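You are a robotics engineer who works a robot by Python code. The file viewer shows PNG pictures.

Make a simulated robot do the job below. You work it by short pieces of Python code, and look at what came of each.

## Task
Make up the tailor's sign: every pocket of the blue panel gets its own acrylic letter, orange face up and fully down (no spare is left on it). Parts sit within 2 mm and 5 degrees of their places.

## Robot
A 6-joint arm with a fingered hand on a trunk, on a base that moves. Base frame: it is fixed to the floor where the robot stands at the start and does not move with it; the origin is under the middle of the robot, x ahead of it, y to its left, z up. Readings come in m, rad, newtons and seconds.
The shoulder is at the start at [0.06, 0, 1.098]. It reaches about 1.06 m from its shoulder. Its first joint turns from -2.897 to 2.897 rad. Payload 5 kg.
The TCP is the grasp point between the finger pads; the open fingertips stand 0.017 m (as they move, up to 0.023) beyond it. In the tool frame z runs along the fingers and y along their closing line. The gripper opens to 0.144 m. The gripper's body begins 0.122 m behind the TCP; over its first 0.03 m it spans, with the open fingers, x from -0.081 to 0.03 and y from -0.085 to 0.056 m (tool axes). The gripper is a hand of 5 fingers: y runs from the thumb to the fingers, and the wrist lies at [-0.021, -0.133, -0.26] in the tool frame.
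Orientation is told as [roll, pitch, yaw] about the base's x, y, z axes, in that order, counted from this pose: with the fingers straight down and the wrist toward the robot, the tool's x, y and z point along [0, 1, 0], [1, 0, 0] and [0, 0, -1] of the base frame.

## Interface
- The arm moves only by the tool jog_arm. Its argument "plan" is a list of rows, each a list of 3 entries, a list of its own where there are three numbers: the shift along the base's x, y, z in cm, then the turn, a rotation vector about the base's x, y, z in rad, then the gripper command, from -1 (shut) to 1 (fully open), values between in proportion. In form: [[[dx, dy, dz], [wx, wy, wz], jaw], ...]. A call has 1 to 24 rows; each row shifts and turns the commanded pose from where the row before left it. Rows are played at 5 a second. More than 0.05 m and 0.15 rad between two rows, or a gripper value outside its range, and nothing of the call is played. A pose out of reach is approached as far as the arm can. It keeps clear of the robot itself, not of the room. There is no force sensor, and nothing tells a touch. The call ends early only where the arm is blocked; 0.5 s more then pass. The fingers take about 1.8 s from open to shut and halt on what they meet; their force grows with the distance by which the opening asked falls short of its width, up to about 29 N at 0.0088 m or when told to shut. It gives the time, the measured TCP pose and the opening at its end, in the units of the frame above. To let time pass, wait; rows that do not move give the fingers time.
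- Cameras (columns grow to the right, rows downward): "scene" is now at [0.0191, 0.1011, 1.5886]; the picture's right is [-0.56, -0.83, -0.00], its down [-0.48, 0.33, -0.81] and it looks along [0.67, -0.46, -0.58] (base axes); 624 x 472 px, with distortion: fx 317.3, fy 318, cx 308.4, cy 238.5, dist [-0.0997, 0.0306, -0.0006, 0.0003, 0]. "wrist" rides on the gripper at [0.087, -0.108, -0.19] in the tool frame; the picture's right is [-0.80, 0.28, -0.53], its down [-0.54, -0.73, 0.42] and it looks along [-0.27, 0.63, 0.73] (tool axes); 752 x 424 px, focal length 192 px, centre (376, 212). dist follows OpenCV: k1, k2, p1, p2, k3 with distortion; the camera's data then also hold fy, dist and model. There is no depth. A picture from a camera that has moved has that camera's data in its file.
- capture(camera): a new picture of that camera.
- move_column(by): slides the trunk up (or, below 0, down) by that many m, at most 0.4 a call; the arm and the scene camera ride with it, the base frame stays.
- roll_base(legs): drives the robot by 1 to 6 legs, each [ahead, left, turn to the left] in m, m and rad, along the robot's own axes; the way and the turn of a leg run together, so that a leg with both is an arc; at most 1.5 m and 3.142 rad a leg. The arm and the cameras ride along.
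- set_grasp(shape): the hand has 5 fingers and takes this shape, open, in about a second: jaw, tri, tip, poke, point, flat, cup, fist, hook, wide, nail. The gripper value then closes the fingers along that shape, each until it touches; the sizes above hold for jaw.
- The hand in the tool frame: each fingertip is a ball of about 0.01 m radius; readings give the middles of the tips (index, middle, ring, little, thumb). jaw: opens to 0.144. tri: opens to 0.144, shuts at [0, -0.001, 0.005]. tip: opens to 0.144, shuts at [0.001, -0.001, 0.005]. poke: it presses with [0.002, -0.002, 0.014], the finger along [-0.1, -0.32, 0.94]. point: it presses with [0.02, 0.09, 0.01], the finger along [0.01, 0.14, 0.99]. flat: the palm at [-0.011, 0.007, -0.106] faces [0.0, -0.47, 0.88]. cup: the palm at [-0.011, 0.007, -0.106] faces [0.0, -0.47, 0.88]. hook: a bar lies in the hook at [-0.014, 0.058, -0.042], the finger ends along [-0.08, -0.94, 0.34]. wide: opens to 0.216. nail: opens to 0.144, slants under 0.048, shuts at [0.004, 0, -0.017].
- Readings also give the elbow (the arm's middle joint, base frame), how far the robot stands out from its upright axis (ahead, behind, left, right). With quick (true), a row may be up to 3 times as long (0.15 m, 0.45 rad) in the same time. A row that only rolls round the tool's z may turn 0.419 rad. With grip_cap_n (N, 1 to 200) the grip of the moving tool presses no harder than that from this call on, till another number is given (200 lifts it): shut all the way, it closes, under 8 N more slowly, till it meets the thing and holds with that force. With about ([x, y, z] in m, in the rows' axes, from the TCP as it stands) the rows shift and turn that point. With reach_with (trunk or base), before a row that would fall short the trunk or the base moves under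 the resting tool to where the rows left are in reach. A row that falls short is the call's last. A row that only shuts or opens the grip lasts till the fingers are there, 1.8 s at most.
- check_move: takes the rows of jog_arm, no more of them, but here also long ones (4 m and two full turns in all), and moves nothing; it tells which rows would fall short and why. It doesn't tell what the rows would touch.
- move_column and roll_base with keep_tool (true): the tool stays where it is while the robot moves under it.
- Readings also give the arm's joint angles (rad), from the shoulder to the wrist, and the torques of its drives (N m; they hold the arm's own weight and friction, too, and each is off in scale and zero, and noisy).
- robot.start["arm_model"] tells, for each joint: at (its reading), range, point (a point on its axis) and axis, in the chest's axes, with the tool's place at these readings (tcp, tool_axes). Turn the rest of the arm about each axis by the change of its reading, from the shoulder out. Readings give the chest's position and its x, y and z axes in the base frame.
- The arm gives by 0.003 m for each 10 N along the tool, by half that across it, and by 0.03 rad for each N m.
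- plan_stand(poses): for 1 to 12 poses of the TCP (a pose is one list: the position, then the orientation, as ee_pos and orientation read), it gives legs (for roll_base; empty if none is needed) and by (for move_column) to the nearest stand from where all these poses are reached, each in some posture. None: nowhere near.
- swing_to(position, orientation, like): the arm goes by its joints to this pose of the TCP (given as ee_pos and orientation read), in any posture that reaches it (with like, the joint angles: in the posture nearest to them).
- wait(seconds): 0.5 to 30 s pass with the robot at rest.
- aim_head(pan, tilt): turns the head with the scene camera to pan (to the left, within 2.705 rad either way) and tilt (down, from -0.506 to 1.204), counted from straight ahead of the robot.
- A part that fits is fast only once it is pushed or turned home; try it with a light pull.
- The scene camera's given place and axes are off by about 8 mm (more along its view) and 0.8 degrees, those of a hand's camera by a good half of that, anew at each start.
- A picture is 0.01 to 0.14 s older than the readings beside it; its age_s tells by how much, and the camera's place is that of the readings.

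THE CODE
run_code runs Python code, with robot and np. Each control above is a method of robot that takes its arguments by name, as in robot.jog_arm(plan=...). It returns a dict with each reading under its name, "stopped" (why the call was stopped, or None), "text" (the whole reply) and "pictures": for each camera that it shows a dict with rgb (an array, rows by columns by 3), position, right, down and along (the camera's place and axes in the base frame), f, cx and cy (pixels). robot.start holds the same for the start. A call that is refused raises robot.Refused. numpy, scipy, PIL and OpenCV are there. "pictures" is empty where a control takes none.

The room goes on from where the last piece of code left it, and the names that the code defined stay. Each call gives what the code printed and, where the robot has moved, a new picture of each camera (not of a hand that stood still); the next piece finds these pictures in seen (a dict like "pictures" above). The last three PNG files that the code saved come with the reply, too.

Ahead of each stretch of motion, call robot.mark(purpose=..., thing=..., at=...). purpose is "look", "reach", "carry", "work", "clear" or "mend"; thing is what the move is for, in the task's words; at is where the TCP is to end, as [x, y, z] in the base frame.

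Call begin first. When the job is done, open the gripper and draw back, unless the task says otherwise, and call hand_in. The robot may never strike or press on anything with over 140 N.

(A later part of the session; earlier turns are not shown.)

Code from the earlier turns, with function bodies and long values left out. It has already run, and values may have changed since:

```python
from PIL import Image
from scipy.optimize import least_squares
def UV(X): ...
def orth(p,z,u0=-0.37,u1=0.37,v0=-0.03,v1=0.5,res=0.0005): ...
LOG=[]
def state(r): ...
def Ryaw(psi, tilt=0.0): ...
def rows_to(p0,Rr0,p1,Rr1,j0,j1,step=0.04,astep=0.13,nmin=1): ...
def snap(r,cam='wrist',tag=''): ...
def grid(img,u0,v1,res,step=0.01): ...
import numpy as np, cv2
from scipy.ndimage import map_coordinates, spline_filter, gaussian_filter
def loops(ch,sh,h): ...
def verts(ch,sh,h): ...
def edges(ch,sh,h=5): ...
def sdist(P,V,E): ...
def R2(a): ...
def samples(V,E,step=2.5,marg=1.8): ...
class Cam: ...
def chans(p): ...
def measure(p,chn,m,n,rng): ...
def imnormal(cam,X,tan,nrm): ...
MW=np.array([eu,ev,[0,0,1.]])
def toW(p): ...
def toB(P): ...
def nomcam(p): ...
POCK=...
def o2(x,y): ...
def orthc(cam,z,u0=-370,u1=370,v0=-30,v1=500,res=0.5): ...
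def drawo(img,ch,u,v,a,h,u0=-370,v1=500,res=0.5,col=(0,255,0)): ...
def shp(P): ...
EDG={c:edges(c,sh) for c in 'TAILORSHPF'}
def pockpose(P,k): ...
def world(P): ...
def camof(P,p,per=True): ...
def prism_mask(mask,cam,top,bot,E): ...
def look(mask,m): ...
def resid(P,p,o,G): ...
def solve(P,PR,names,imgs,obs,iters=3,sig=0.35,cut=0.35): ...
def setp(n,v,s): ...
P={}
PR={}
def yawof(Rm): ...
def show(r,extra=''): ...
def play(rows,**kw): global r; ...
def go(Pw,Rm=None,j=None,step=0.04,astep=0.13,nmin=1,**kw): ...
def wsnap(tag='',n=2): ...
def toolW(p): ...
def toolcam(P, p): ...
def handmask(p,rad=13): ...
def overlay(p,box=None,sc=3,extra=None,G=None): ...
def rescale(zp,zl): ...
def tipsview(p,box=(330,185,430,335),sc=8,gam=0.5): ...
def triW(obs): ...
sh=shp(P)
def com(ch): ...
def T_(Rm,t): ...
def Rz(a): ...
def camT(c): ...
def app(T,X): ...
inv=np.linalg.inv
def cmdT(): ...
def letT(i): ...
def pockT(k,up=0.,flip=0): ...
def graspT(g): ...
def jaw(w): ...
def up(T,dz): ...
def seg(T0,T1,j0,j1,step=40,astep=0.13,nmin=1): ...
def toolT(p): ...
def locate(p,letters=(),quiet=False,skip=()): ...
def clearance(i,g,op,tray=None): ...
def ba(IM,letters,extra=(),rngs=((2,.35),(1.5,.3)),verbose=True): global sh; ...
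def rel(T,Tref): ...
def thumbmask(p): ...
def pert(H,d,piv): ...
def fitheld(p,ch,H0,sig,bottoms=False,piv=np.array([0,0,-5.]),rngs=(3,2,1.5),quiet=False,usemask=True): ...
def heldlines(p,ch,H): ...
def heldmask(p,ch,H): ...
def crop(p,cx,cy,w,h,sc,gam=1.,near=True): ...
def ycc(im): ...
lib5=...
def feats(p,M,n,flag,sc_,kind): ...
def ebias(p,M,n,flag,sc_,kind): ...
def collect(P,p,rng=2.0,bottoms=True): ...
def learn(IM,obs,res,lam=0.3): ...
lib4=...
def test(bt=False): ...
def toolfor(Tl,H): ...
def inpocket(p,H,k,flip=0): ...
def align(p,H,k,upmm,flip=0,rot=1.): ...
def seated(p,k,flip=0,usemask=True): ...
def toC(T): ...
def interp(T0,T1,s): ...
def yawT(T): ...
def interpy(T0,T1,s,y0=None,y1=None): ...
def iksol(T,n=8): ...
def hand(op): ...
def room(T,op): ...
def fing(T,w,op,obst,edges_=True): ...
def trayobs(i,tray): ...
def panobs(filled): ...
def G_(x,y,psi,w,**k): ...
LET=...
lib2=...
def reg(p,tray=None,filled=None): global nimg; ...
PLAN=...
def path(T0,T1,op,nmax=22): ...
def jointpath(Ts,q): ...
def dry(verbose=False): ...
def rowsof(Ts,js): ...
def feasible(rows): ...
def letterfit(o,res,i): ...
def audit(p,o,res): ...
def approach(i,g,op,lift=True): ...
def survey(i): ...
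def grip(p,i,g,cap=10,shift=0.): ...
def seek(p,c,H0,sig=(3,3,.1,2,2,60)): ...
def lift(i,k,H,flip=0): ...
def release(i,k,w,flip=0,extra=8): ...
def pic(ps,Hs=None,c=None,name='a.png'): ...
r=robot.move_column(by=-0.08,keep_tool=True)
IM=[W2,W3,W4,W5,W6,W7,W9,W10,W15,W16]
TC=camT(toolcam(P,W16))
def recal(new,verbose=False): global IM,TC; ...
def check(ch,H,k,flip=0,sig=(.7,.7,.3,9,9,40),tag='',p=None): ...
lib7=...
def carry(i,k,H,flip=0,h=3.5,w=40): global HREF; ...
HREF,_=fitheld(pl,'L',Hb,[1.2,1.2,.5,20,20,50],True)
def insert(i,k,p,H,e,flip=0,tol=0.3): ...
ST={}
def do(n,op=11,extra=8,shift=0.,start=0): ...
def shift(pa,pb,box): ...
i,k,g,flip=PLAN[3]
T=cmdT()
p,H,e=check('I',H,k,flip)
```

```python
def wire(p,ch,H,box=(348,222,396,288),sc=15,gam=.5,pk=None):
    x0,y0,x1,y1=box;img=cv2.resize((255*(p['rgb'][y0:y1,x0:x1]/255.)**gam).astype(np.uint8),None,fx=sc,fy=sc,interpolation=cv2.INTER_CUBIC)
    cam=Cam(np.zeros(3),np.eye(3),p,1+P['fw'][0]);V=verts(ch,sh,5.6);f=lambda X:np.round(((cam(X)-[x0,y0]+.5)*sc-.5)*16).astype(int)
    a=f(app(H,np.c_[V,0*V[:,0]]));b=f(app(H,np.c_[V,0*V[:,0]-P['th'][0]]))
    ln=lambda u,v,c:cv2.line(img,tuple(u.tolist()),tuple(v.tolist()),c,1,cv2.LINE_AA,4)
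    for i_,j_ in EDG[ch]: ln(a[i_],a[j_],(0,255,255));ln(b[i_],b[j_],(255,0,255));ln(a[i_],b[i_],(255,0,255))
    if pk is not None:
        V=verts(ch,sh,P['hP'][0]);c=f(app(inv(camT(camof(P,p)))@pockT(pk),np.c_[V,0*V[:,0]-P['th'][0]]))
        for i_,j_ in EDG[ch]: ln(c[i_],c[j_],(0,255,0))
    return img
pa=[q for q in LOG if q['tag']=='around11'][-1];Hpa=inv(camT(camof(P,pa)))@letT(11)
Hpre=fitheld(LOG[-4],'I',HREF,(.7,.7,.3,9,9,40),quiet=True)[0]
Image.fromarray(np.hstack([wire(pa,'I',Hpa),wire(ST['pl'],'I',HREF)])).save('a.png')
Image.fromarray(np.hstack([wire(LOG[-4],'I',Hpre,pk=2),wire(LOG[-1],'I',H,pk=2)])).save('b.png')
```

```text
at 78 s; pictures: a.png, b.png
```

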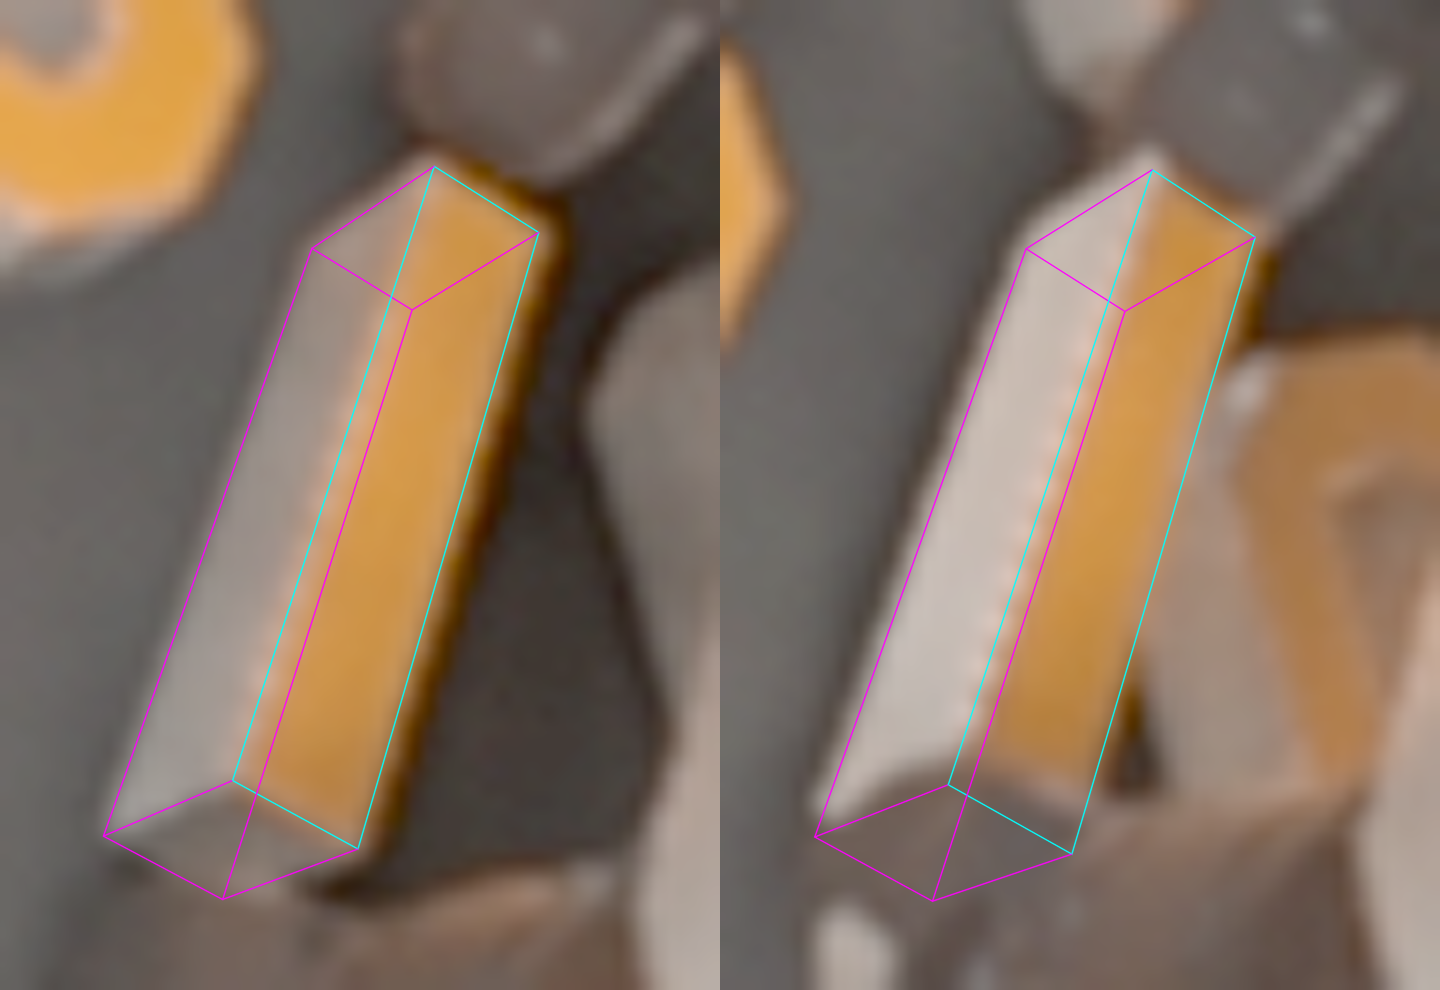

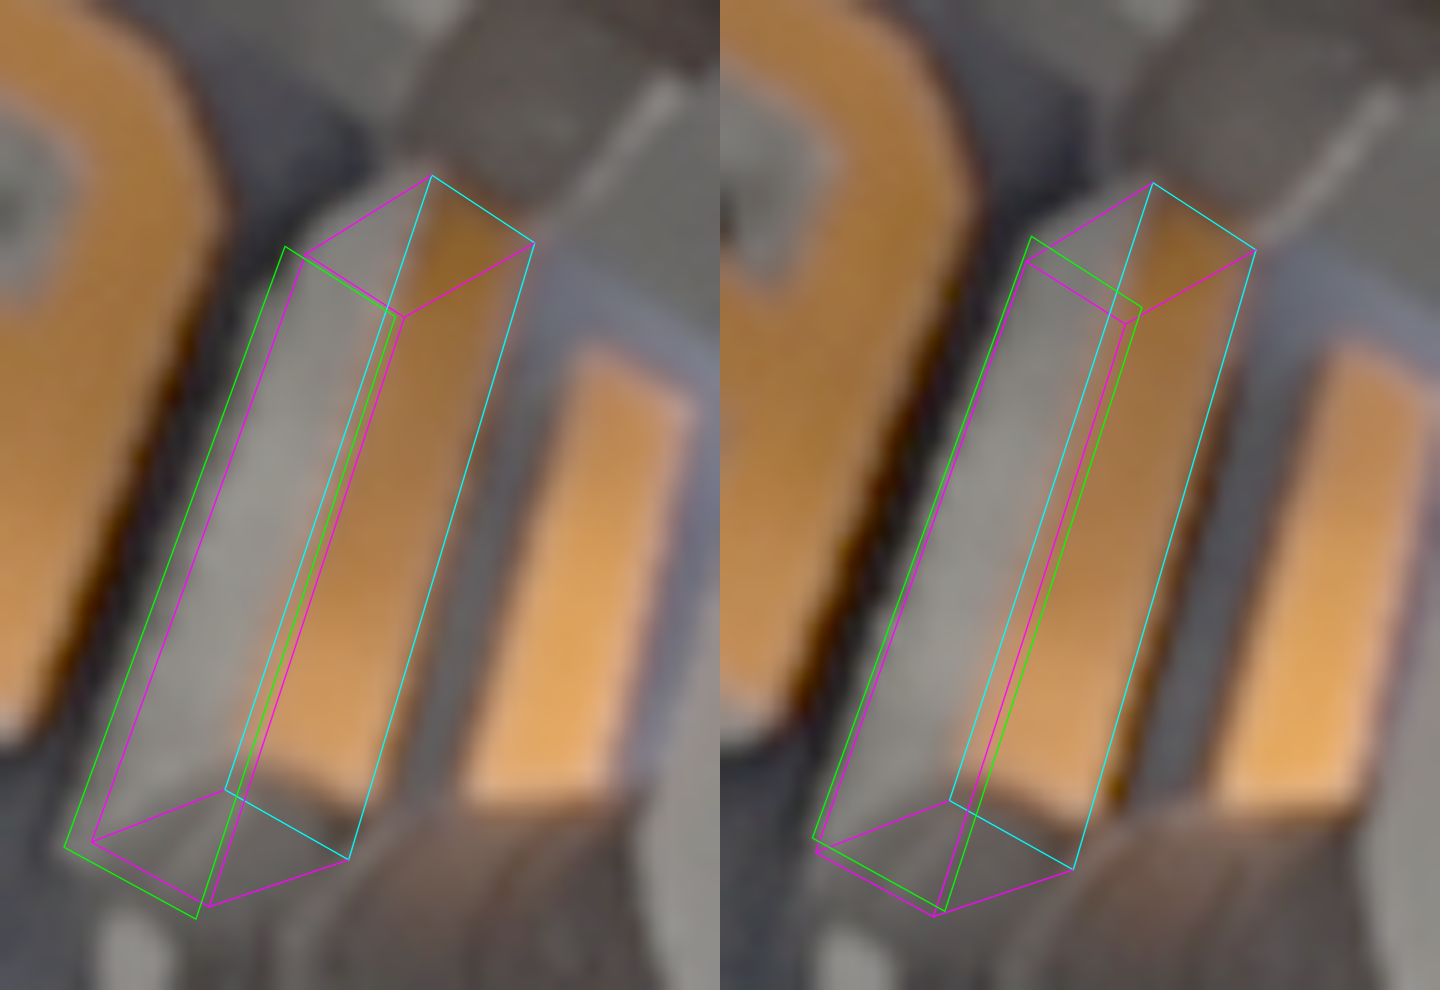

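```python
lib4=lib4.replace("""        face=((X-C)*nr).sum(1)<0
""","""        face=((X-C)*nr).sum(1)<0
        if usemask:
            fi=app(inv(H)@inv(TC),np.array(p['rd']['fingertips'][0])*1000)
            ok&=np.linalg.norm(X-fi,axis=1)>12.5
""").replace("""        def res(x):""","""        if vert:
            th=P['th'][0];Xv=[];Nv=[];en=np.c_[(V[E[:,1]]-V[E[:,0]])[:,1],-(V[E[:,1]]-V[E[:,0]])[:,0]];en/=np.linalg.norm(en,axis=1,keepdims=True)
            for a_,(i_,j_) in enumerate(E):
                b_=int(np.where(E[:,0]==j_)[0][0]);rr=V[j_]-C[:2];rr=rr/np.linalg.norm(rr);fa,fb=rr@en[a_],rr@en[b_]
                if fa*fb<0 and min(fa,fb)<-0.3 and en[a_][0]*en[b_][1]-en[a_][1]*en[b_][0]>0:
                    nn=np.array([-rr[1],rr[0]]);nn*=np.sign(nn@(en[a_]+en[b_]))
                    for z_ in np.arange(4.5,vert+.1,1.5): Xv.append([*V[j_],-z_]);Nv.append([*nn,0])
            if Xv:
                Xv=np.array(Xv);Nv=np.array(Nv);rr=Xv-C;ok=np.ones(len(Xv),bool)
                for e in (.5,1.): ok&=sdist(Xv[:,:2]+1.5*Nv[:,:2]+rr[:,:2]/rr[:,2:3]*(-Xv[:,2:3])*e,V,E)>0.7
                for e in (.5,1.): ok&=sdist(Xv[:,:2]+1.5*Nv[:,:2]-rr[:,:2]/rr[:,2:3]*(th+Xv[:,2:3])*e,V,E)>0.7
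                m,n,sc_=imnormal(cam,app(H,Xv),np.tile(Rm[:,2],(len(Xv),1)),Nv@Rm.T);off,g,vi,vo,o2_=measure(p,'Y',m,n,min(rng,2))
                ok&=o2_&~look(tm,m)&(vi-vo>12)&(vi-vo>0.25*vi)
                if ok.any():
                    Mv=(m+n*off[:,None])[ok];XX=np.vstack([XX,Xv[ok]]);M=np.vstack([M,Mv]);N=np.vstack([N,n[ok]]);bb=np.r_[bb,ebias(p,Mv,n[ok],np.zeros(ok.sum()),sc_[ok],'B')[0]+VB];w=np.r_[w,np.full(ok.sum(),.8)]
                nv=int(ok.sum())
        def res(x):""").replace("quiet=False,usemask=True):","quiet=False,usemask=True,vert=0):\n    nv=0").replace("M=M,bias=x[6])","M=M,bias=x[6],nv=nv,rv=(res(x)[-nv:] if nv else np.zeros(0)))")
exec(lib4);open('lib4.py','w').write(lib4);VB=0.
# residual of the upright edges on letters lying flat (pose held fixed)
R_=[]
for q in IM+[pa]:
    for j in q['tray']:
        if j>=24: continue
        Hq=inv(camT(camof(P,q)))@letT(j)
        if Hq[2,3]<100 or np.linalg.norm(Hq[:3,3])>330: continue
        try: _,inf=fitheld(q,LET[j][0],Hq,[.001]*6,quiet=True,vert=14,rngs=(1.5,),usemask=False)
        except Exception as ex: continue
        if inf['nv']>=4 and inf['n']>60: R_.append(np.median(inf['rv']))
R_=np.array(R_);print(len(R_),np.percentile(R_,[10,25,50,75,90]))
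VB=-float(np.median(R_))
for nm,q in (('around',pa),('grip',ST['pg']),('lift',ST['pl']),('l-6',LOG[-6]),('l-5',LOG[-5]),('pre',LOG[-4]),('in',LOG[-3]),('in2',LOG[-2]),('now',LOG[-1])):
    Hq,inf=fitheld(q,'I',HREF,[1,2,.3,9,9,40],quiet=True,vert=14);ft=np.array(q['rd']['fingertips'])*1000
    print(nm,inf['d'].round(2),inf['nv'],inf['rv'].round(2),app(inv(Hq)@inv(TC),ft[[0,4]])[:,1].round(1),inpocket(q,Hq,2)[0].round(2))
```

```text
numpy/_core/fromnumeric.py:3860: RuntimeWarning: Mean of empty slice.
  return _methods._mean(a, axis=axis, dtype=dtype,
numpy/_core/_methods.py:144: RuntimeWarning: invalid value encountered in scalar divide
  ret = ret.dtype.type(ret / rcount)
54 [-0.1573 -0.0056  0.0467  0.1425  0.2299]
around [ 0.29  0.42 -0.   -4.6  -4.02  1.12] 10 [-0.19 -0.17 -0.06  0.08  0.1   0.14  0.18  0.19  0.18  0.22] [ 44.9 -44.5] [101.96 166.74 -13.74]
grip [-0.11  0.73  0.01  0.41 -0.18 -1.21] 7 [-0.04 -0.06 -0.1  -0.03  0.06  0.07  0.03] [ 36.  -36.3] [101.21 166.47 -13.43]
lift [-0.01  1.44  0.02  0.86  1.12  0.69] 7 [ 0.   -0.01 -0.06 -0.08 -0.03  0.01  0.02] [ 35.3 -37.1] [100.49 166.83  20.58]
l-6 [-0.05  1.27  0.02  0.36  0.19 -6.07] 7 [-0.02 -0.06 -0.08 -0.05  0.01  0.04  0.04] [ 35.4 -36.9] [-1.23  0.31  4.31]
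l-5 [-0.1   0.88  0.01  0.38 -0.29 -1.77] 7 [-0.13 -0.09 -0.07 -0.03  0.05  0.09  0.08] [ 35.8 -36.5] [0.17 1.98 1.6 ]
pre [-0.01  1.32  0.02  0.37 -0.2  -3.54] 7 [-0.19 -0.23 -0.14 -0.03  0.07  0.13  0.14] [ 35.4 -36.9] [0.5  1.66 2.11]
in [0.35 0.83 0.03 0.79 0.93 3.3 ] 7 [ 0.21  0.04 -0.04 -0.04 -0.05 -0.07 -0.04] [ 34.9 -36.6] [ 0.38  0.4  -1.39]
in2 [ 0.47  0.76  0.03  0.54  0.51 -0.45] 7 [-0.03 -0.    0.07  0.03 -0.05 -0.06 -0.02] [ 35.  -36.4] [ 0.32  0.6  -1.37]
now [ 0.44  0.33  0.03 -0.19  0.06  1.08] 7 [-0.04 -0.09 -0.01  0.03  0.04  0.03 -0.  ] [ 35.4 -36. ] [ 0.23  0.28 -1.01]
at 78 s; pictures: none, as the robot has not moved
```

```python
HREF,_=fitheld(ST['pl'],'I',HREF,[1,2,.3,9,9,40],True,vert=17)
def check(ch,H,k,flip=0,sig=(.7,.7,.3,9,9,40),tag='',p=None):
    if p is None: p=wsnap(tag)
    heldmask(p,ch,H);locate(p,quiet=True);Hn,inf=fitheld(p,ch,HREF,sig,False,quiet=True,rngs=(3,3,2,1.5),vert=12);e=inpocket(p,Hn,k,flip)
    print('  pocket err',e[0].round(2),e[1].round(1),'| in hand',inf['d'].round(1),'n',inf['n'],inf['nv'],'med %.2f'%inf['med'],'| tool-cmd',*rel(toolT(p),cmdT()),'tq',p['rd']['joint torques'][1])
    return p,Hn,e
T=cmdT();T[:3,3]+=[0.2,-4.0,0.0];play(rowsof([T],[-1]));p,H,e=check('I',HREF,k,flip);print(r['joint torques']);pic([LOG[-2],p])
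```

```text
held I n 106 med 0.049 d [-0.01  1.41  0.02  0.67  1.89  0.39] sd [0.15 0.46 0.29 8.8  5.49 5.39] b -0.13
t 79.0 tcp [-131.9  136.7  994.3] yaw -0.4 err mm [-0.3  0.3  1.9] mrad [-5. -4. -6.] gap 49.9 idx [-0.1 36.1  5.9] thb [  0.1 -36.6   3.8] stop None 
  pocket err [-0.02 -1.47 -1.74] [ 1.3 -1.7  3.8] | in hand [ 0.2 -0.5 -0.  -2.3 -1.5 -0.9] n 72 6 med 0.05 | tool-cmd [-0.73 -1.98  1.88] [-0.8 -5.4 -2.5] tq -21.33
[0.11, -21.33, 0.95, -17.69, -0.81, -1.88, 0.23]
at 79 s; pictures: scene, wrist, a.png
```

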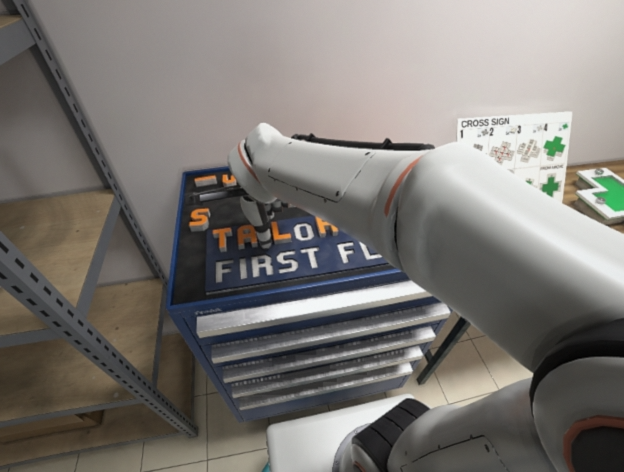

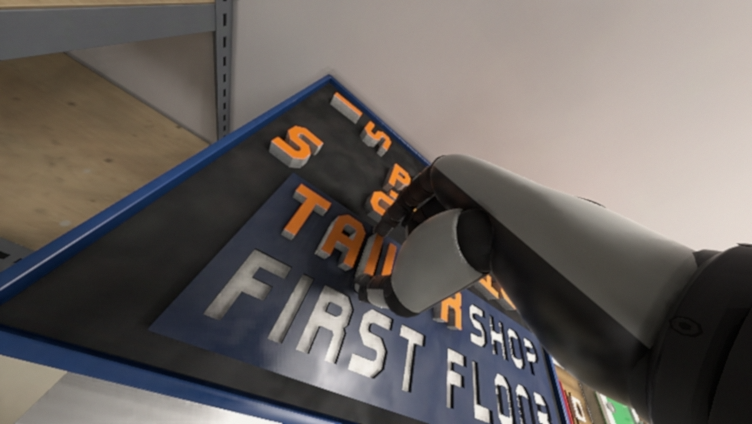

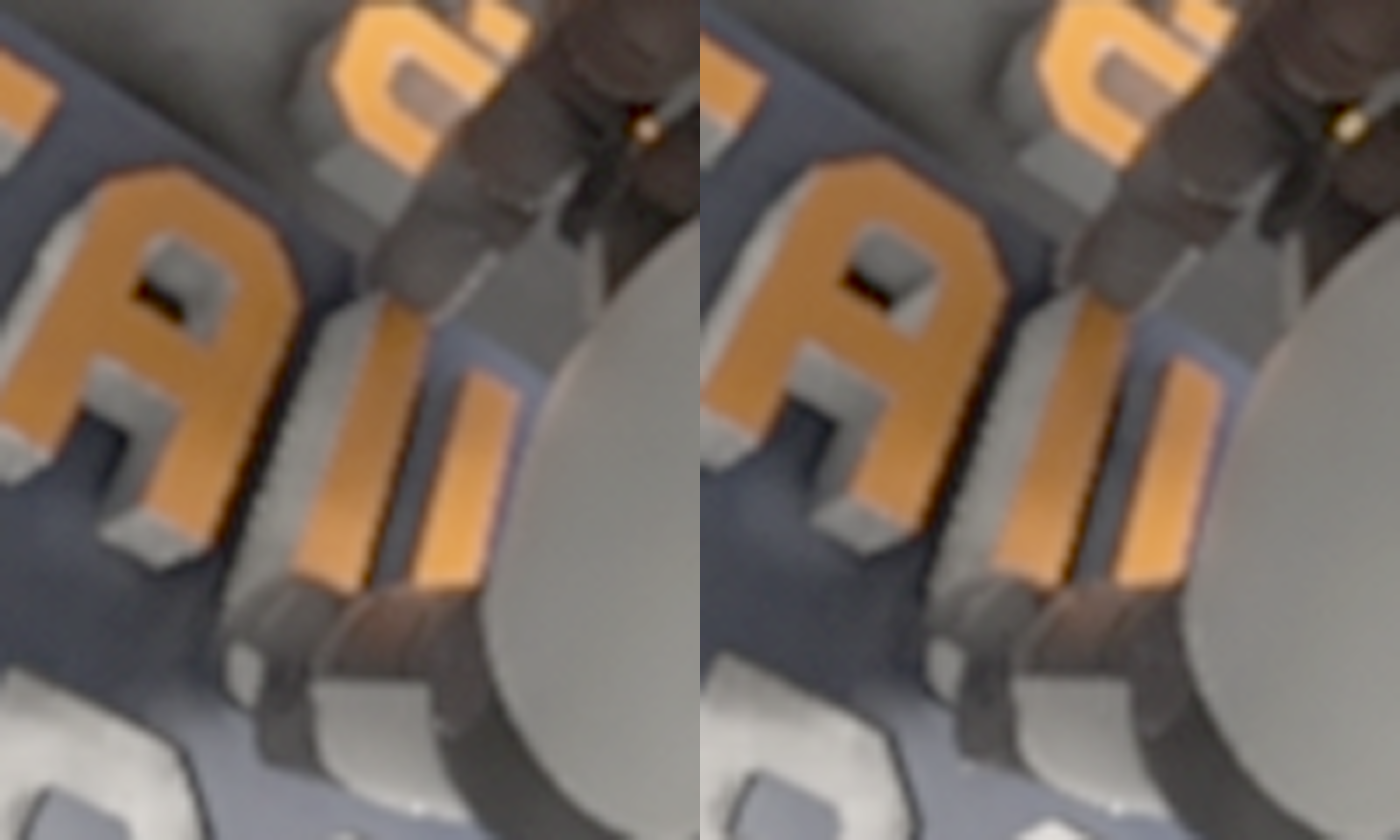

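```python
def subset(o,q): return {k_:(v[q] if k_!='F' else {}) for k_,v in o.items()}
def split(p):
    o=collect(P,p,2.5,False);out=[];keep=P[p['id']].copy()
    for nm,q in (('pockets',o['k']<20),('tray',(o['k']>=20)&(o['k']<44)),('placed',o['k']>=44)):
        rr=resid(P,p,subset(o,q),world(P));oo=subset(o,q);cam=camof(P,p);G=world(P)
        J=[]
        for d in ([1,0,0],[0,1,0]):
            J.append(resid(P,p,oo,G+np.array(d,float))-rr)
        J=np.array(J).T;w=np.ones(len(rr))
        for _ in range(6): x=np.linalg.lstsq(J*w[:,None],-rr*w,rcond=None)[0];w=1/np.sqrt(1+((rr+J@x)/.15)**2)
        out.append('%s n%d %s med %.2f'%(nm,q.sum(),x.round(2),np.median(np.abs(rr+J@x))))
    print(p['id'],P[p['id']].round(1),' | '.join(out))
for q in LOG[-7:]: split(q)
for q in LOG[-7:]: print(toW(q['rd']['ee_pos']).round(1),(camT(q['nom'].moved(P['dw']))@inv(TC))[:3,3].round(1),toolT(q)[:3,3].round(1),toW(q['cmd'][0]).round(1))
```

```text
i46 [-0.1 -0.1  0.4 -0.1  1.1  0.4] pockets n496 [-0.    0.01] med 0.06 | tray n346 [-0.03  0.01] med 0.05 | placed n197 [ 0.17 -0.09] med 0.19
i47 [ 0.2 -0.4 -1.1 -0.4  1.7  1. ] pockets n495 [-0.    0.01] med 0.07 | tray n343 [-0.06  0.02] med 0.04 | placed n201 [ 0.21 -0.11] med 0.19
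i48 [ 0.6 -0.7  0.6  1.3  1.1 -1.8] pockets n492 [0.   0.01] med 0.07 | tray n347 [-0.06  0.03] med 0.05 | placed n198 [ 0.2  -0.11] med 0.19
i49 [ 1.3  0.4 -0.6  0.3  0.4  1.1] pockets n497 [0.   0.01] med 0.08 | tray n336 [-0.07 -0.  ] med 0.05 | placed n200 [ 0.11 -0.12] med 0.17
i50 [-0.4  0.7 -1.4  2.9  0.2 -0.3] pockets n500 [0.02 0.01] med 0.08 | tray n333 [-0.18 -0.19] med 0.08 | placed n201 [0.21 0.02] med 0.20
i51 [ 0.7  3.1 -2.2  5.8 -0.2 -1.8] pockets n499 [0.01 0.02] med 0.08 | tray n334 [-0.63 -1.41] med 0.27 | placed n202 [0.41 0.04] med 0.23
i52 [-0.1  4.  -2.   6.   2.6 -0.6] pockets n489 [-0.    0.02] med 0.08 | tray n332 [-0.5  -1.24] med 0.21 | placed n199 [0.4  0.03] med 0.23
[-132.8  135.4 1001.4] [-133.5  135.6 1000.5] [-133.3  135.9 1000.3] [-132.   136.8  999. ]
[-132.2  137.3  996.4] [-131.7  138.3  996.3] [-131.8  137.9  997.6] [-130.8  138.2  996.7]
[-131.   137.6  998.4] [-132.   135.8  997.7] [-131.6  137.2  998.1] [-130.9  137.7  996.4]
[-132.   136.4  994.2] [-133.   136.7  993.6] [-132.   136.4  994.6] [-131.3  137.8  991.2]
[-132.4  137.3  994.5] [-131.6  137.5  993.9] [-132.2  136.6  994.6] [-131.7  139.2  991.5]
[-132.5  137.5  994.4] [-133.2  139.   994. ] [-132.3  136.7  995. ] [-131.8  140.4  992.4]
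[-131.9  136.7  994.3] [-133.6  137.3  993.9] [-132.3  134.4  994.3] [-131.6  136.4  992.4]
at 79 s; pictures: none, as the robot has not moved
```

```python
lib2=lib2.replace("""def pockpose(P,k):
    return np.r_[R2(P['pyaw'][0])@np.array([P['pu'][k],P['rowv'][k//10]]),P['pyaw'][0]]""","""def pockpose0(P,k):
    return np.r_[R2(P['pyaw'][0])@np.array([P['pu'][k],P['rowv'][k//10]]),P['pyaw'][0]]
def panned(P,q):
    d=P['pan'];return np.r_[R2(d[2])@(q[:2]-[0,90])+[0,90]+d[:2],q[2]+d[2]]
def pockpose(P,k): return panned(P,pockpose0(P,k))""").replace("else: q=P['L%d'%(k-20)];","else: q=P['L%d'%(k-20)] if k<44 else panned(P,P['L%d'%(k-20)]);").replace("'rowv','pyaw'}","'rowv','pyaw','pan'}")
exec(lib2);collect0=collect;exec(lib5.replace("EB={}",""));open('lib2.py','w').write(lib2)
setp('pan',[0,0,0],[1,1,.2])
def locate(p,letters=(),quiet=False,skip=()):
    if 'mask' not in p: p['mask']=handmask(p,15)
    p['skip']=list(skip)
    PR[p['id']]=(np.zeros(6),np.array([.8,.8,.8,3,3,3.]));PR['pan']=(P['pan'].copy(),np.array([.15,.15,.03])*PANSIG)
    for rng,cut in ((3,.7),(2,.35),(1.5,.3)):
        o=collect(P,p,rng,False);SD,res=solve(P,PR,[p['id'],'pan']+['L%d'%i for i in letters],[p],[o],2,cut=cut)
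    p['pan']=P['pan'].copy()
    if not quiet: print('loc',p['id'],'n',(o['k']<20).sum(),(o['k']>=20).sum(),'med %.3f'%np.median(np.abs(res[0])),P[p['id']].round(2),'pan',P['pan'].round(2),[(i,P['L%d'%i].round(2)) for i in letters])
    return o,res[0]
PANSIG=10
def refine(ps,verbose=True,pan=True):
    """poses of the placed letters (and the panel) from several pictures"""
    ls=sorted(set(j for q in ps for j in q['tray'] if j>=24))
    for j in ls: PR['L%d'%j]=(P['L%d'%j].copy(),np.array([.3,.3,.5]))
    PR['pan']=(P['pan'].copy(),np.array([.5,.5,.1]))
    for _ in range(2):
        obs=[collect(P,q,1.8,False) for q in ps];SD,res=solve(P,PR,['L%d'%j for j in ls]+(['pan'] if pan else [])+[q['id'] for q in ps],ps,obs,2,cut=.25)
    if verbose: print('  pan',P['pan'].round(2),{POCK[j-24][0]+str(j-24):(P['L%d'%j]-pockpose0(P,j-24)).round(1).tolist() for j in ls},[round(float(np.median(np.abs(x))),2) for x in res])
refine([ST['ph'],ST['pg'],ST['pl'],ST['pc'],LOG[-6],LOG[-5]],pan=False)
for q in LOG[-5:]: locate(q);Hq,inf=fitheld(q,'I',HREF,(.7,.7,.3,9,9,40),quiet=True,vert=12);print('   ',inpocket(q,Hq,2),inf['d'].round(2),rel(toolT(q),T_(MW@q['cmd'][1],toW(q['cmd'][0]))))
```

```text
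pan [0. 0. 0.] {'T0': [-0.5, -0.3, 0.2], 'A1': [0.8, -0.1, -0.0], 'L3': [-0.2, -0.1, 0.3], 'R5': [-0.6, 0.2, 0.0]} [0.1, 0.11, 0.11, 0.06, 0.06, 0.06]
loc i48 n 494 543 med 0.058 [ 0.51 -0.58  0.5   1.34  1.42 -1.39] pan [-0.04 -0.17 -0.03] []
    (array([0.4758, 1.7868, 2.1314]), array([-0.8799, -1.1725, -2.4027])) [-0.    0.05  0.01  0.07 -0.35 -3.9 ] (array([-0.63, -0.65,  1.76]), array([-5.4, -6. , -6.2]))
loc i49 n 496 539 med 0.062 [ 1.23  0.39 -0.61  0.1   0.52  1.36] pan [-0.02 -0.03 -0.03] []
    (array([ 0.3986,  0.588 , -1.4341]), array([-0.8797, -0.66  ,  2.5591])) [ 0.38 -0.35 -0.01 -0.99 -0.41  1.57] (array([-0.72, -1.41,  3.35]), array([-4.3, -5.4, -6.7]))
loc i50 n 501 533 med 0.065 [-0.34 -0.09 -0.84  0.94  0.31 -0.06] pan [-0.05  0.33 -0.09] []
    (array([ 0.3128,  0.7944, -1.56  ]), array([-1.2317, -0.9326, -0.2397])) [ 0.49 -0.41 -0.01 -1.35 -0.82 -2.12] (array([-0.5 , -2.03,  2.93]), array([-4.3, -5.2, -6.9]))
loc i51 n 501 537 med 0.058 [ 0.97  0.29 -0.38 -0.28  0.37  0.35] pan [-0.28  1.3  -0.31] []
    (array([ 0.2382,  0.6473, -1.3791]), array([-3.3395, -2.3785,  4.1711])) [ 0.49 -0.67 -0.05 -2.76 -1.75 -1.42] (array([-0.54, -1.6 ,  2.24]), array([-5. , -5.8, -7.1]))
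loc i52 n 491 534 med 0.060 [ 0.23  1.49 -0.37  0.82  2.76  0.97] pan [-0.25  1.3  -0.25] []
    (array([-0.0393, -1.4827, -2.0352]), array([-2.1692, -2.2342,  4.105 ])) [ 0.24 -0.51 -0.05 -2.27 -1.53 -0.94] (array([-0.81, -0.06,  1.59]), array([-4.3, -5.8, -6.5]))
at 79 s; pictures: none, as the robot has not moved
```

```python
PANSIG=2
lib7=lib7.replace("q=pockpose(P,k);setp('L%d'%(24+k)","q=pockpose0(P,k);setp('L%d'%(24+k)").replace("[1.2,1.2,.5,20,20,50],True,quiet=True)","[1.2,1.2,.5,20,20,50],True,quiet=True,vert=17)").replace("[1,1,.3,12,12,30],True,quiet=True)","[1,1.5,.3,12,12,30],True,quiet=True,vert=17)")
keep_insert=insert;exec(lib7);insert=keep_insert;open('lib7.py','w').write(lib7)
T=cmdT();T[:3,3]+=[0.0,0.8,-1.6];play(rowsof([T],[-1]));p,H,e=check('I',HREF,k,flip)
dz=toolT(p)[2,3]-cmdT()[2,3]
if e[0][2]<-2.9 and dz<2.4:
    p2,ok=release(i,k,g['w'],flip,8);print(ok);pic([p,p2])
else: pic([p])
```

```text
t 79.5 tcp [-132.3  136.9  993.1] yaw -0.5 err mm [-0.8 -0.3  2.3] mrad [-6. -5. -8.] gap 49.9 idx [-0.1 36.1  5.9] thb [  0.1 -36.6   3.8] stop None 
  pocket err [ 0.24 -1.21 -3.66] [-2.6 -1.   4.9] | in hand [ 0.2 -0.3 -0.  -0.9 -0.5 -0.5] n 71 6 med 0.06 | tool-cmd [-0.41 -0.83  1.55] [-6.1 -5.6 -6. ] tq -21.42
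t 81.0 tcp [-132.2  136.7  993.1] yaw -0.5 err mm [-0.6 -0.5  2.3] mrad [-6. -5. -8.] gap 64.0 idx [-0.7 42.3  5.8] thb [  0.1 -44.    3.5] stop None 
  seat 2 I d [ 0.6 -0.6 -0.2 -2.2  7.   9.2] sd [ 0.8  0.9  1.5 14.3 33.9  7.7] n 80 med 0.04
True
at 81 s; pictures: scene, wrist, a.png
```

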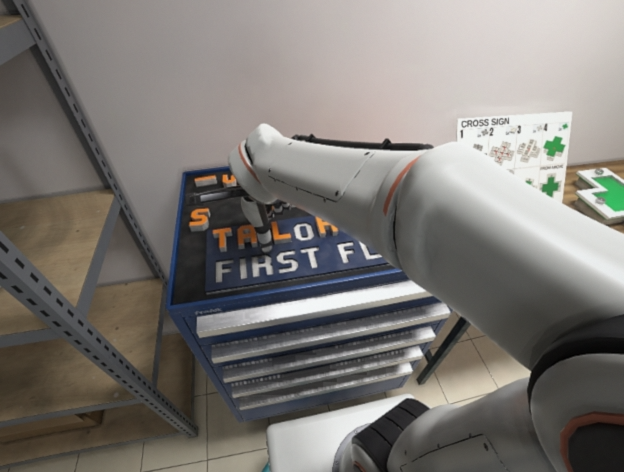

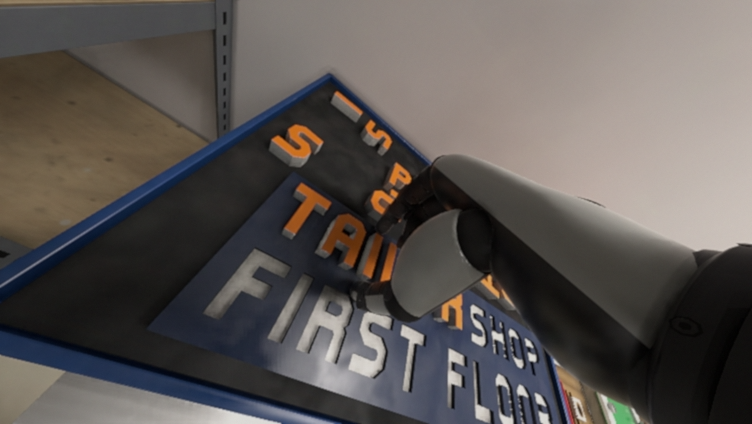

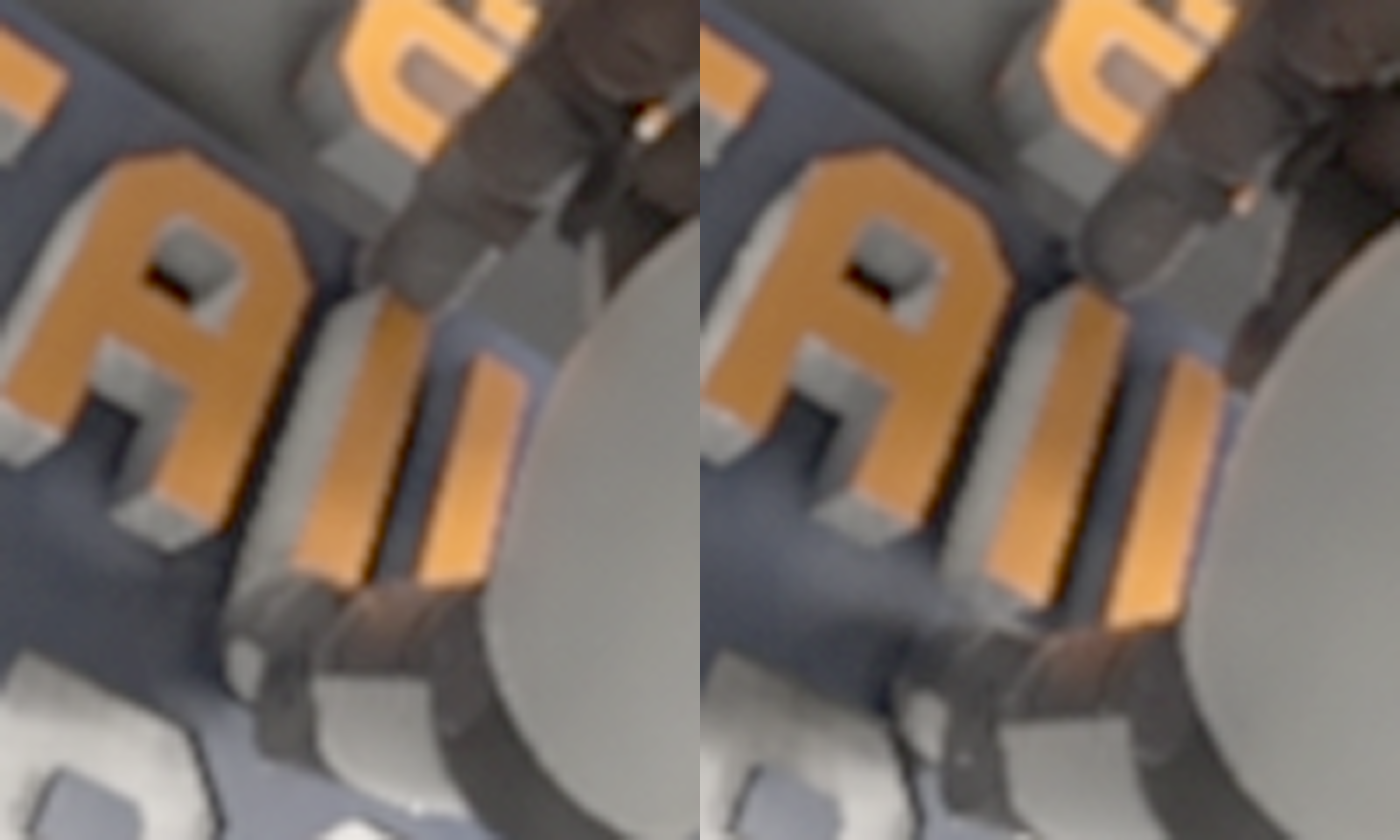

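```python
p2['tray'].append(26);p2['filled'].append(2);p2['mask']=np.maximum(thumbmask(p2),handmask(p2,11));refine([p2])
do(4,op=10)
```

```text
pan [-0.14  1.25 -0.24] {'T0': [-0.5, -0.3, 0.2], 'A1': [0.7, -0.1, 0.1], 'I2': [0.4, -0.5, 0.5], 'L3': [-0.3, -0.1, 0.3], 'R5': [-0.6, 0.1, -0.0]} [0.06]
== H 5 -> 7
t 83.7 tcp [ 112.5  385.3 1009.1] yaw 13.1 err mm [-0.2 -0.7 -0.1] mrad [-5.  1. -7.] gap 49.0 idx [ 0.8 34.8  5.9] thb [ -0.4 -35.7   3.7] stop None 
  letter H 5 [114.1 387.  103.6] moved [-0.31  0.19  0.08] n 79 med 0.04 | all n 654 med 0.09 | tool-cmd [ 0.24 -0.81  0.61] [-6.9 -1.4 -7. ]
t 84.6 tcp [112.  387.7 981.7] yaw 13.4 err mm [-0.2  0.9  0.8] mrad [-3. -1. -2.] gap 49.0 idx [ 0.8 34.8  5.9] thb [ -0.4 -35.7   3.7] stop None 
  around: letter shift [-0.1  0.1 -0.4] n 120 med 0.04 tips [[35.6, 0.5, -4.1], [-34.8, 0.1, -7.4]]
t 85.7 tcp [112.  387.6 982.1] yaw 13.5 err mm [-0.2  0.7  1.2] mrad [-0.  0. -1.] gap 35.6 idx [ 1.1 26.   6.1] thb [ -0.4 -30.1   4.3] stop None 
  gripped: moved [-0.34  0.26 -0.  ] [0.3 0.1 4.3] free [ 0.1 -0.3 -0.2 -2.4  0.2 -2.4] n 153 med 0.06 tips [[27.0, 0.8, -4.4], [-29.1, 0.1, -6.8]]
t 86.8 tcp [ 112.   386.7 1015.9] yaw 13.5 err mm [-0.2 -0.2  1. ] mrad [-0.  0. -1.] gap 35.3 idx [ 0.2 26.4  6.3] thb [  0.  -29.1   3.6] stop None 
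  lifted: in hand [-0.1 -0.   0.3 -0.9 -3.4 -8.3] sd [0.3 0.4 0.3 4.3 4.4 3.3] n 150 med 0.06
t 90.3 tcp [144.1 135.6 999. ] yaw -90.5 err mm [-1.  -0.6  0.8] mrad [ 1. -4. -3.] gap 35.3 idx [ 0.2 26.4  6.3] thb [  0.  -29.1   3.6] stop None 
  pocket err [-0.65 -2.19  3.09] [-1.2 -8.3 -5. ] | in hand [ 0.1  0.2 -0.   0.6 -3.8 -2.3] n 116 6 med 0.05 | tool-cmd [-1.02 -2.21  0.09] [-1.9 -4.5 -2.5] tq -36.52
t 91.0 tcp [146.  137.  997.3] yaw -90.4 err mm [ 0.2 -1.5  0.3] mrad [-2. -5. -2.] gap 35.3 idx [ 0.2 26.4  6.3] thb [  0.  -29.1   3.6] stop None 
  pocket err [0.67 0.59 2.29] [-1.6 -5.5 -3.3] | in hand [ 0.1  0.3  0.   1.8 -2.2 -0.6] n 118 7 med 0.06 | tool-cmd [-0.26 -1.69  0.46] [-3.4 -3.3 -2.3] tq -37.26
t 91.3 tcp [145.6 137.1 997.5] yaw -90.3 err mm [ 0.3 -0.9  0.9] mrad [-0. -4.  1.] gap 35.3 idx [ 0.7 26.2  6.2] thb [  0.  -29.1   3.6] stop None 
  pocket err [0.33 0.37 2.44] [ 0.8  1.6 14.7] | in hand [ 0.3 -0.1 -0.   2.9  4.9 17.3] n 116 7 med 0.07 | tool-cmd [-0.12 -1.16  1.03] [-2.1 -3.3 -2.1] tq -35.87
t 91.9 tcp [145.6 138.5 995.8] yaw -91.3 err mm [ 0.6  0.8 -0.2] mrad [-3. -4. -3.] gap 35.3 idx [ 0.7 26.2  6.2] thb [  0.  -29.1   3.6] stop None 
  pocket err [-1.   -0.16  1.03] [1.6 1.5 1.9] | in hand [ 0.2  0.   0.   4.9  5.5 19.6] n 118 8 med 0.08 | tool-cmd [-1.15 -1.51  0.14] [-2.6 -2.3 -2.5] tq -37.11
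t 92.5 tcp [145.  136.5 997.7] yaw -91.3 err mm [-0.8 -1.3  1.5] mrad [-3. -4. -3.] gap 35.3 idx [ 0.7 26.2  6.2] thb [  0.  -29.1   3.6] stop None 
  pocket err [-0.17 -0.22  1.82] [0.6 1.4 2.2] | in hand [ 0.2  0.1  0.   4.2  5.4 19.7] n 117 7 med 0.07 | tool-cmd [-1.16 -1.68  0.74] [-2.9 -2.3 -2.4] tq -36.1
t 93.2 tcp [146.1 138.  992.7] yaw -91.3 err mm [0.1 0.1 1.4] mrad [-3. -4. -3.] gap 35.5 idx [ 0.7 26.2  6.2] thb [ -0.5 -29.2   4.6] stop None 
  pocket err [ 0.57  0.58 -1.23] [1.  4.7 0.8] | in hand [ 0.6 -0.3  0.1  4.4  8.6 17.9] n 119 9 med 0.05 | tool-cmd [-0.86 -0.74  2.53] [-2.7 -2.3 -1.9] tq -32.66
HALT: insert
at 93 s; pictures: scene, wrist, a.png
```

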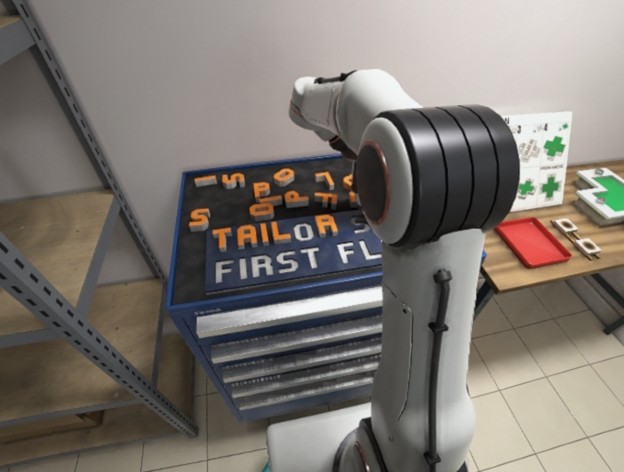

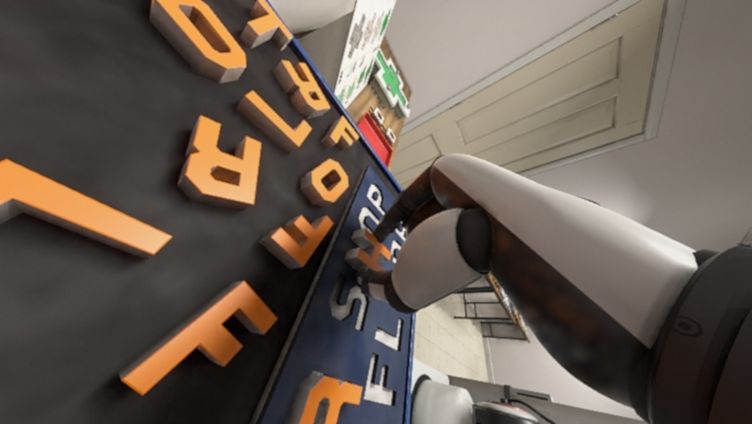

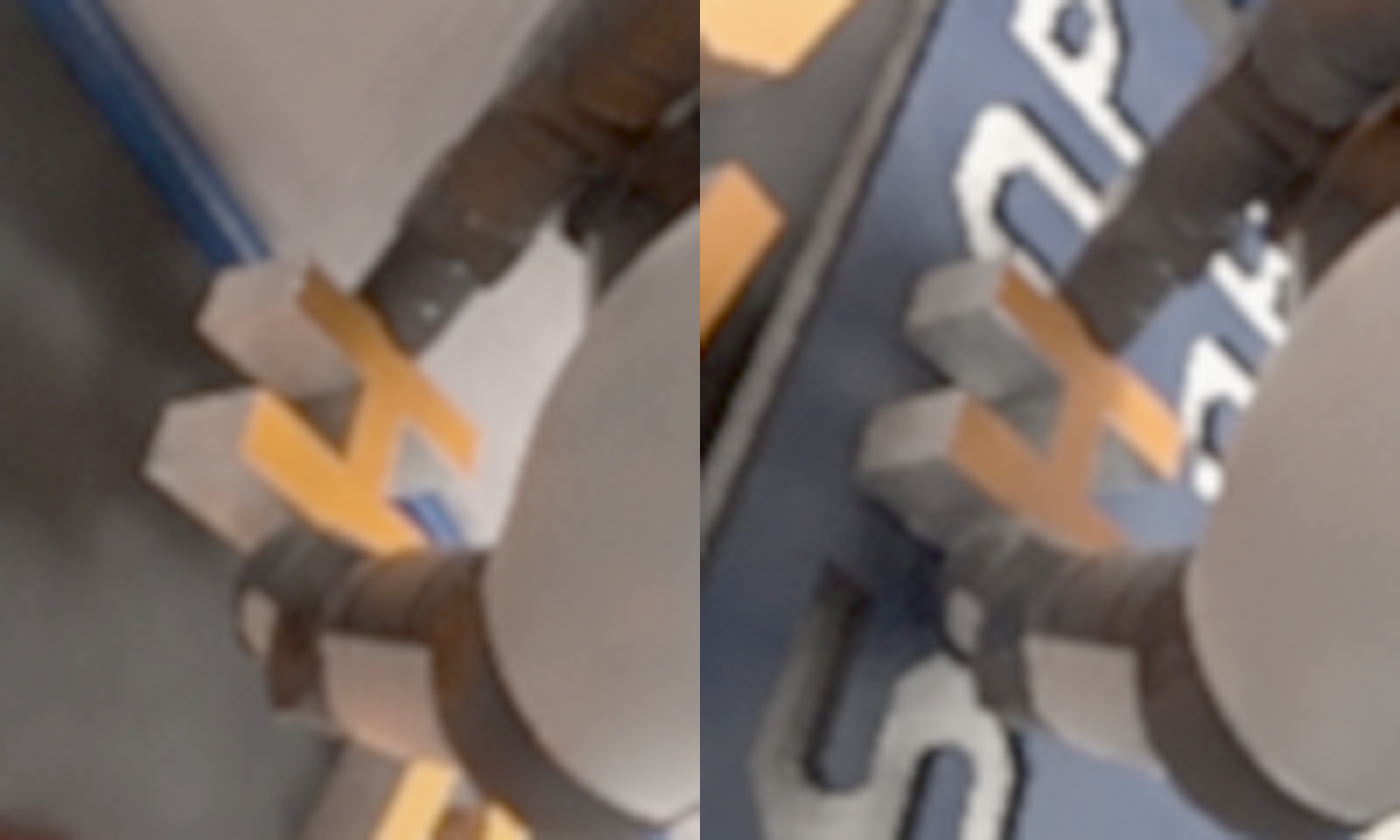

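```python
i,k,g,flip=PLAN[4]
T=cmdT();T[:3,3]+=[-0.3,-1.2,0.6];play(rowsof([T],[-1]));p,H,e=check('H',ST['H'],k,flip);print(P['pan']);pic([LOG[-2],p])
```

```text
t 93.7 tcp [145.3 137.7 993.1] yaw -91.4 err mm [-0.3  1.   1.2] mrad [-1. -3. -4.] gap 35.4 idx [ 0.7 26.2  6.2] thb [ -0.5 -29.2   4.6] stop None 
  pocket err [-0.12 -0.83 -1.4 ] [-1.6 12.1  7.6] | in hand [ 0.6 -0.3  0.1  1.2 14.3 25.6] n 119 10 med 0.07 | tool-cmd [-1.1  -0.89  1.79] [-2.1 -0.6 -2.7] tq -35.05
[-0.2129  1.307  -0.2144]
at 94 s; pictures: scene, wrist, a.png
```

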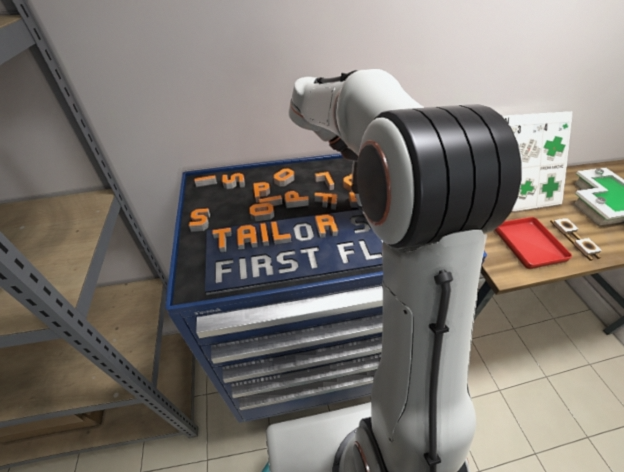

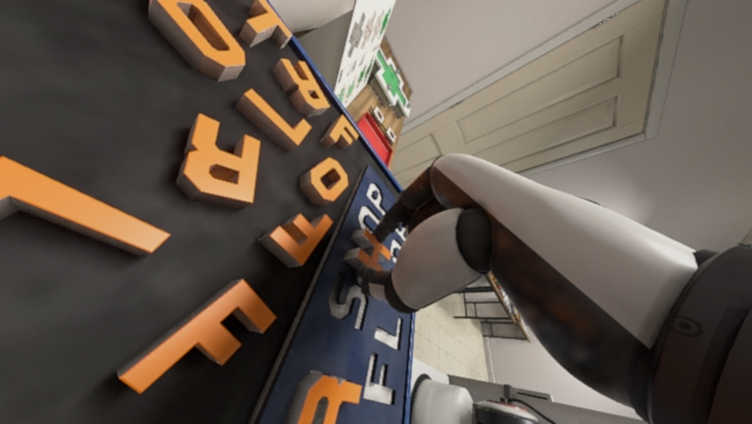

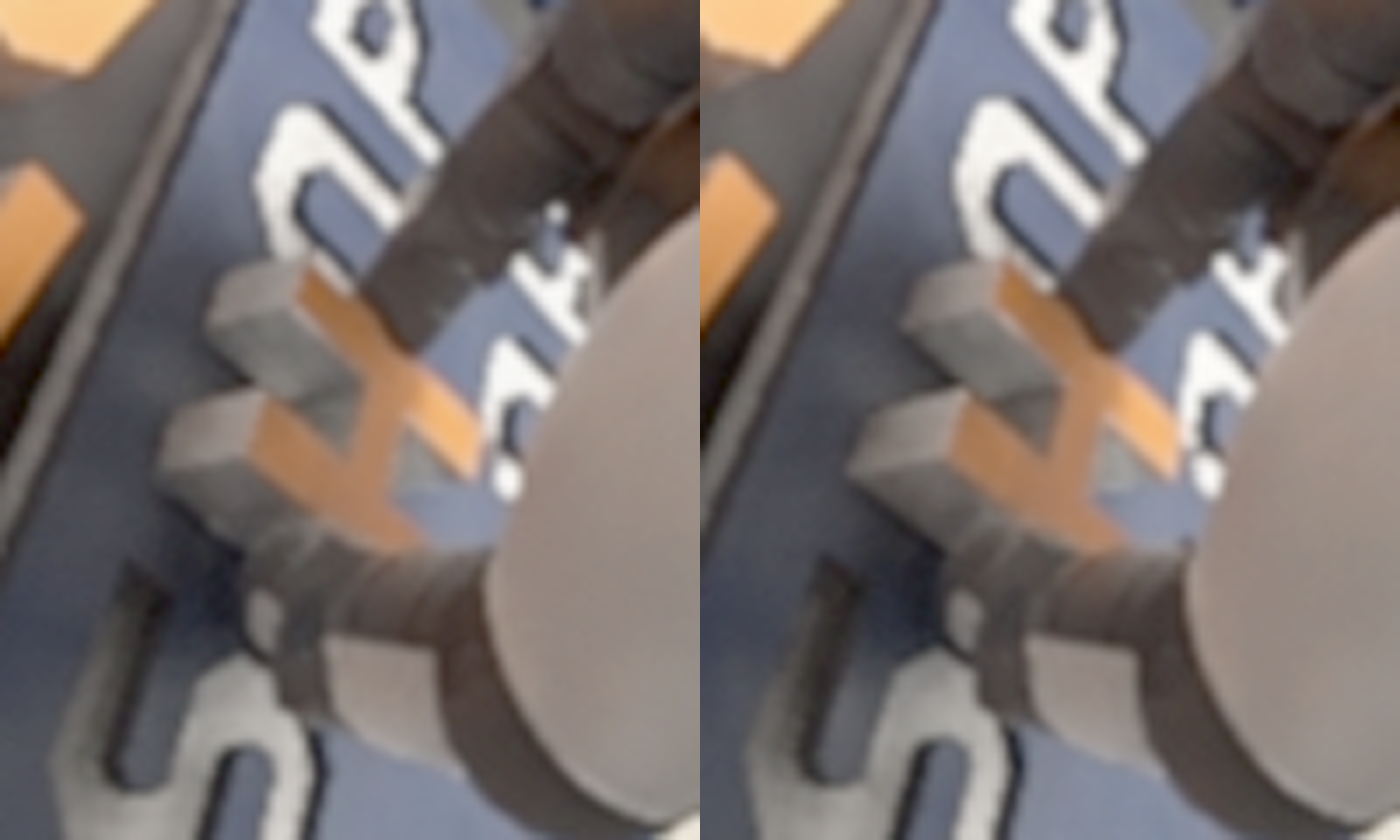

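```python
p2,ok=release(i,k,g['w'],flip,8);print(ok,P['pan'],r['joint torques'],rel(toolT(p2),cmdT()));pic([p,p2])
```

```text
t 95.2 tcp [143.7 136.  993.2] yaw -91.2 err mm [-1.9 -0.8  1.3] mrad [-4. -5. -2.] gap 49.7 idx [ 1.1 33.4  6.6] thb [ -0.3 -39.7   4. ] stop None 
  seat 7 H d [ 0.1  0.2  0.7 -5.7 11.7  1.4] sd [0.6 0.7 0.7 4.8 6.1 4.1] n 150 med 0.08
True [-0.208   1.2911 -0.2065] [-0.4, -35.91, 0.77, -15.02, -3.48, -0.09, 0.32] (array([-0.8 , -1.47,  0.48]), array([-3.9, -1.3, -1.8]))
at 95 s; pictures: scene, wrist, a.png
```

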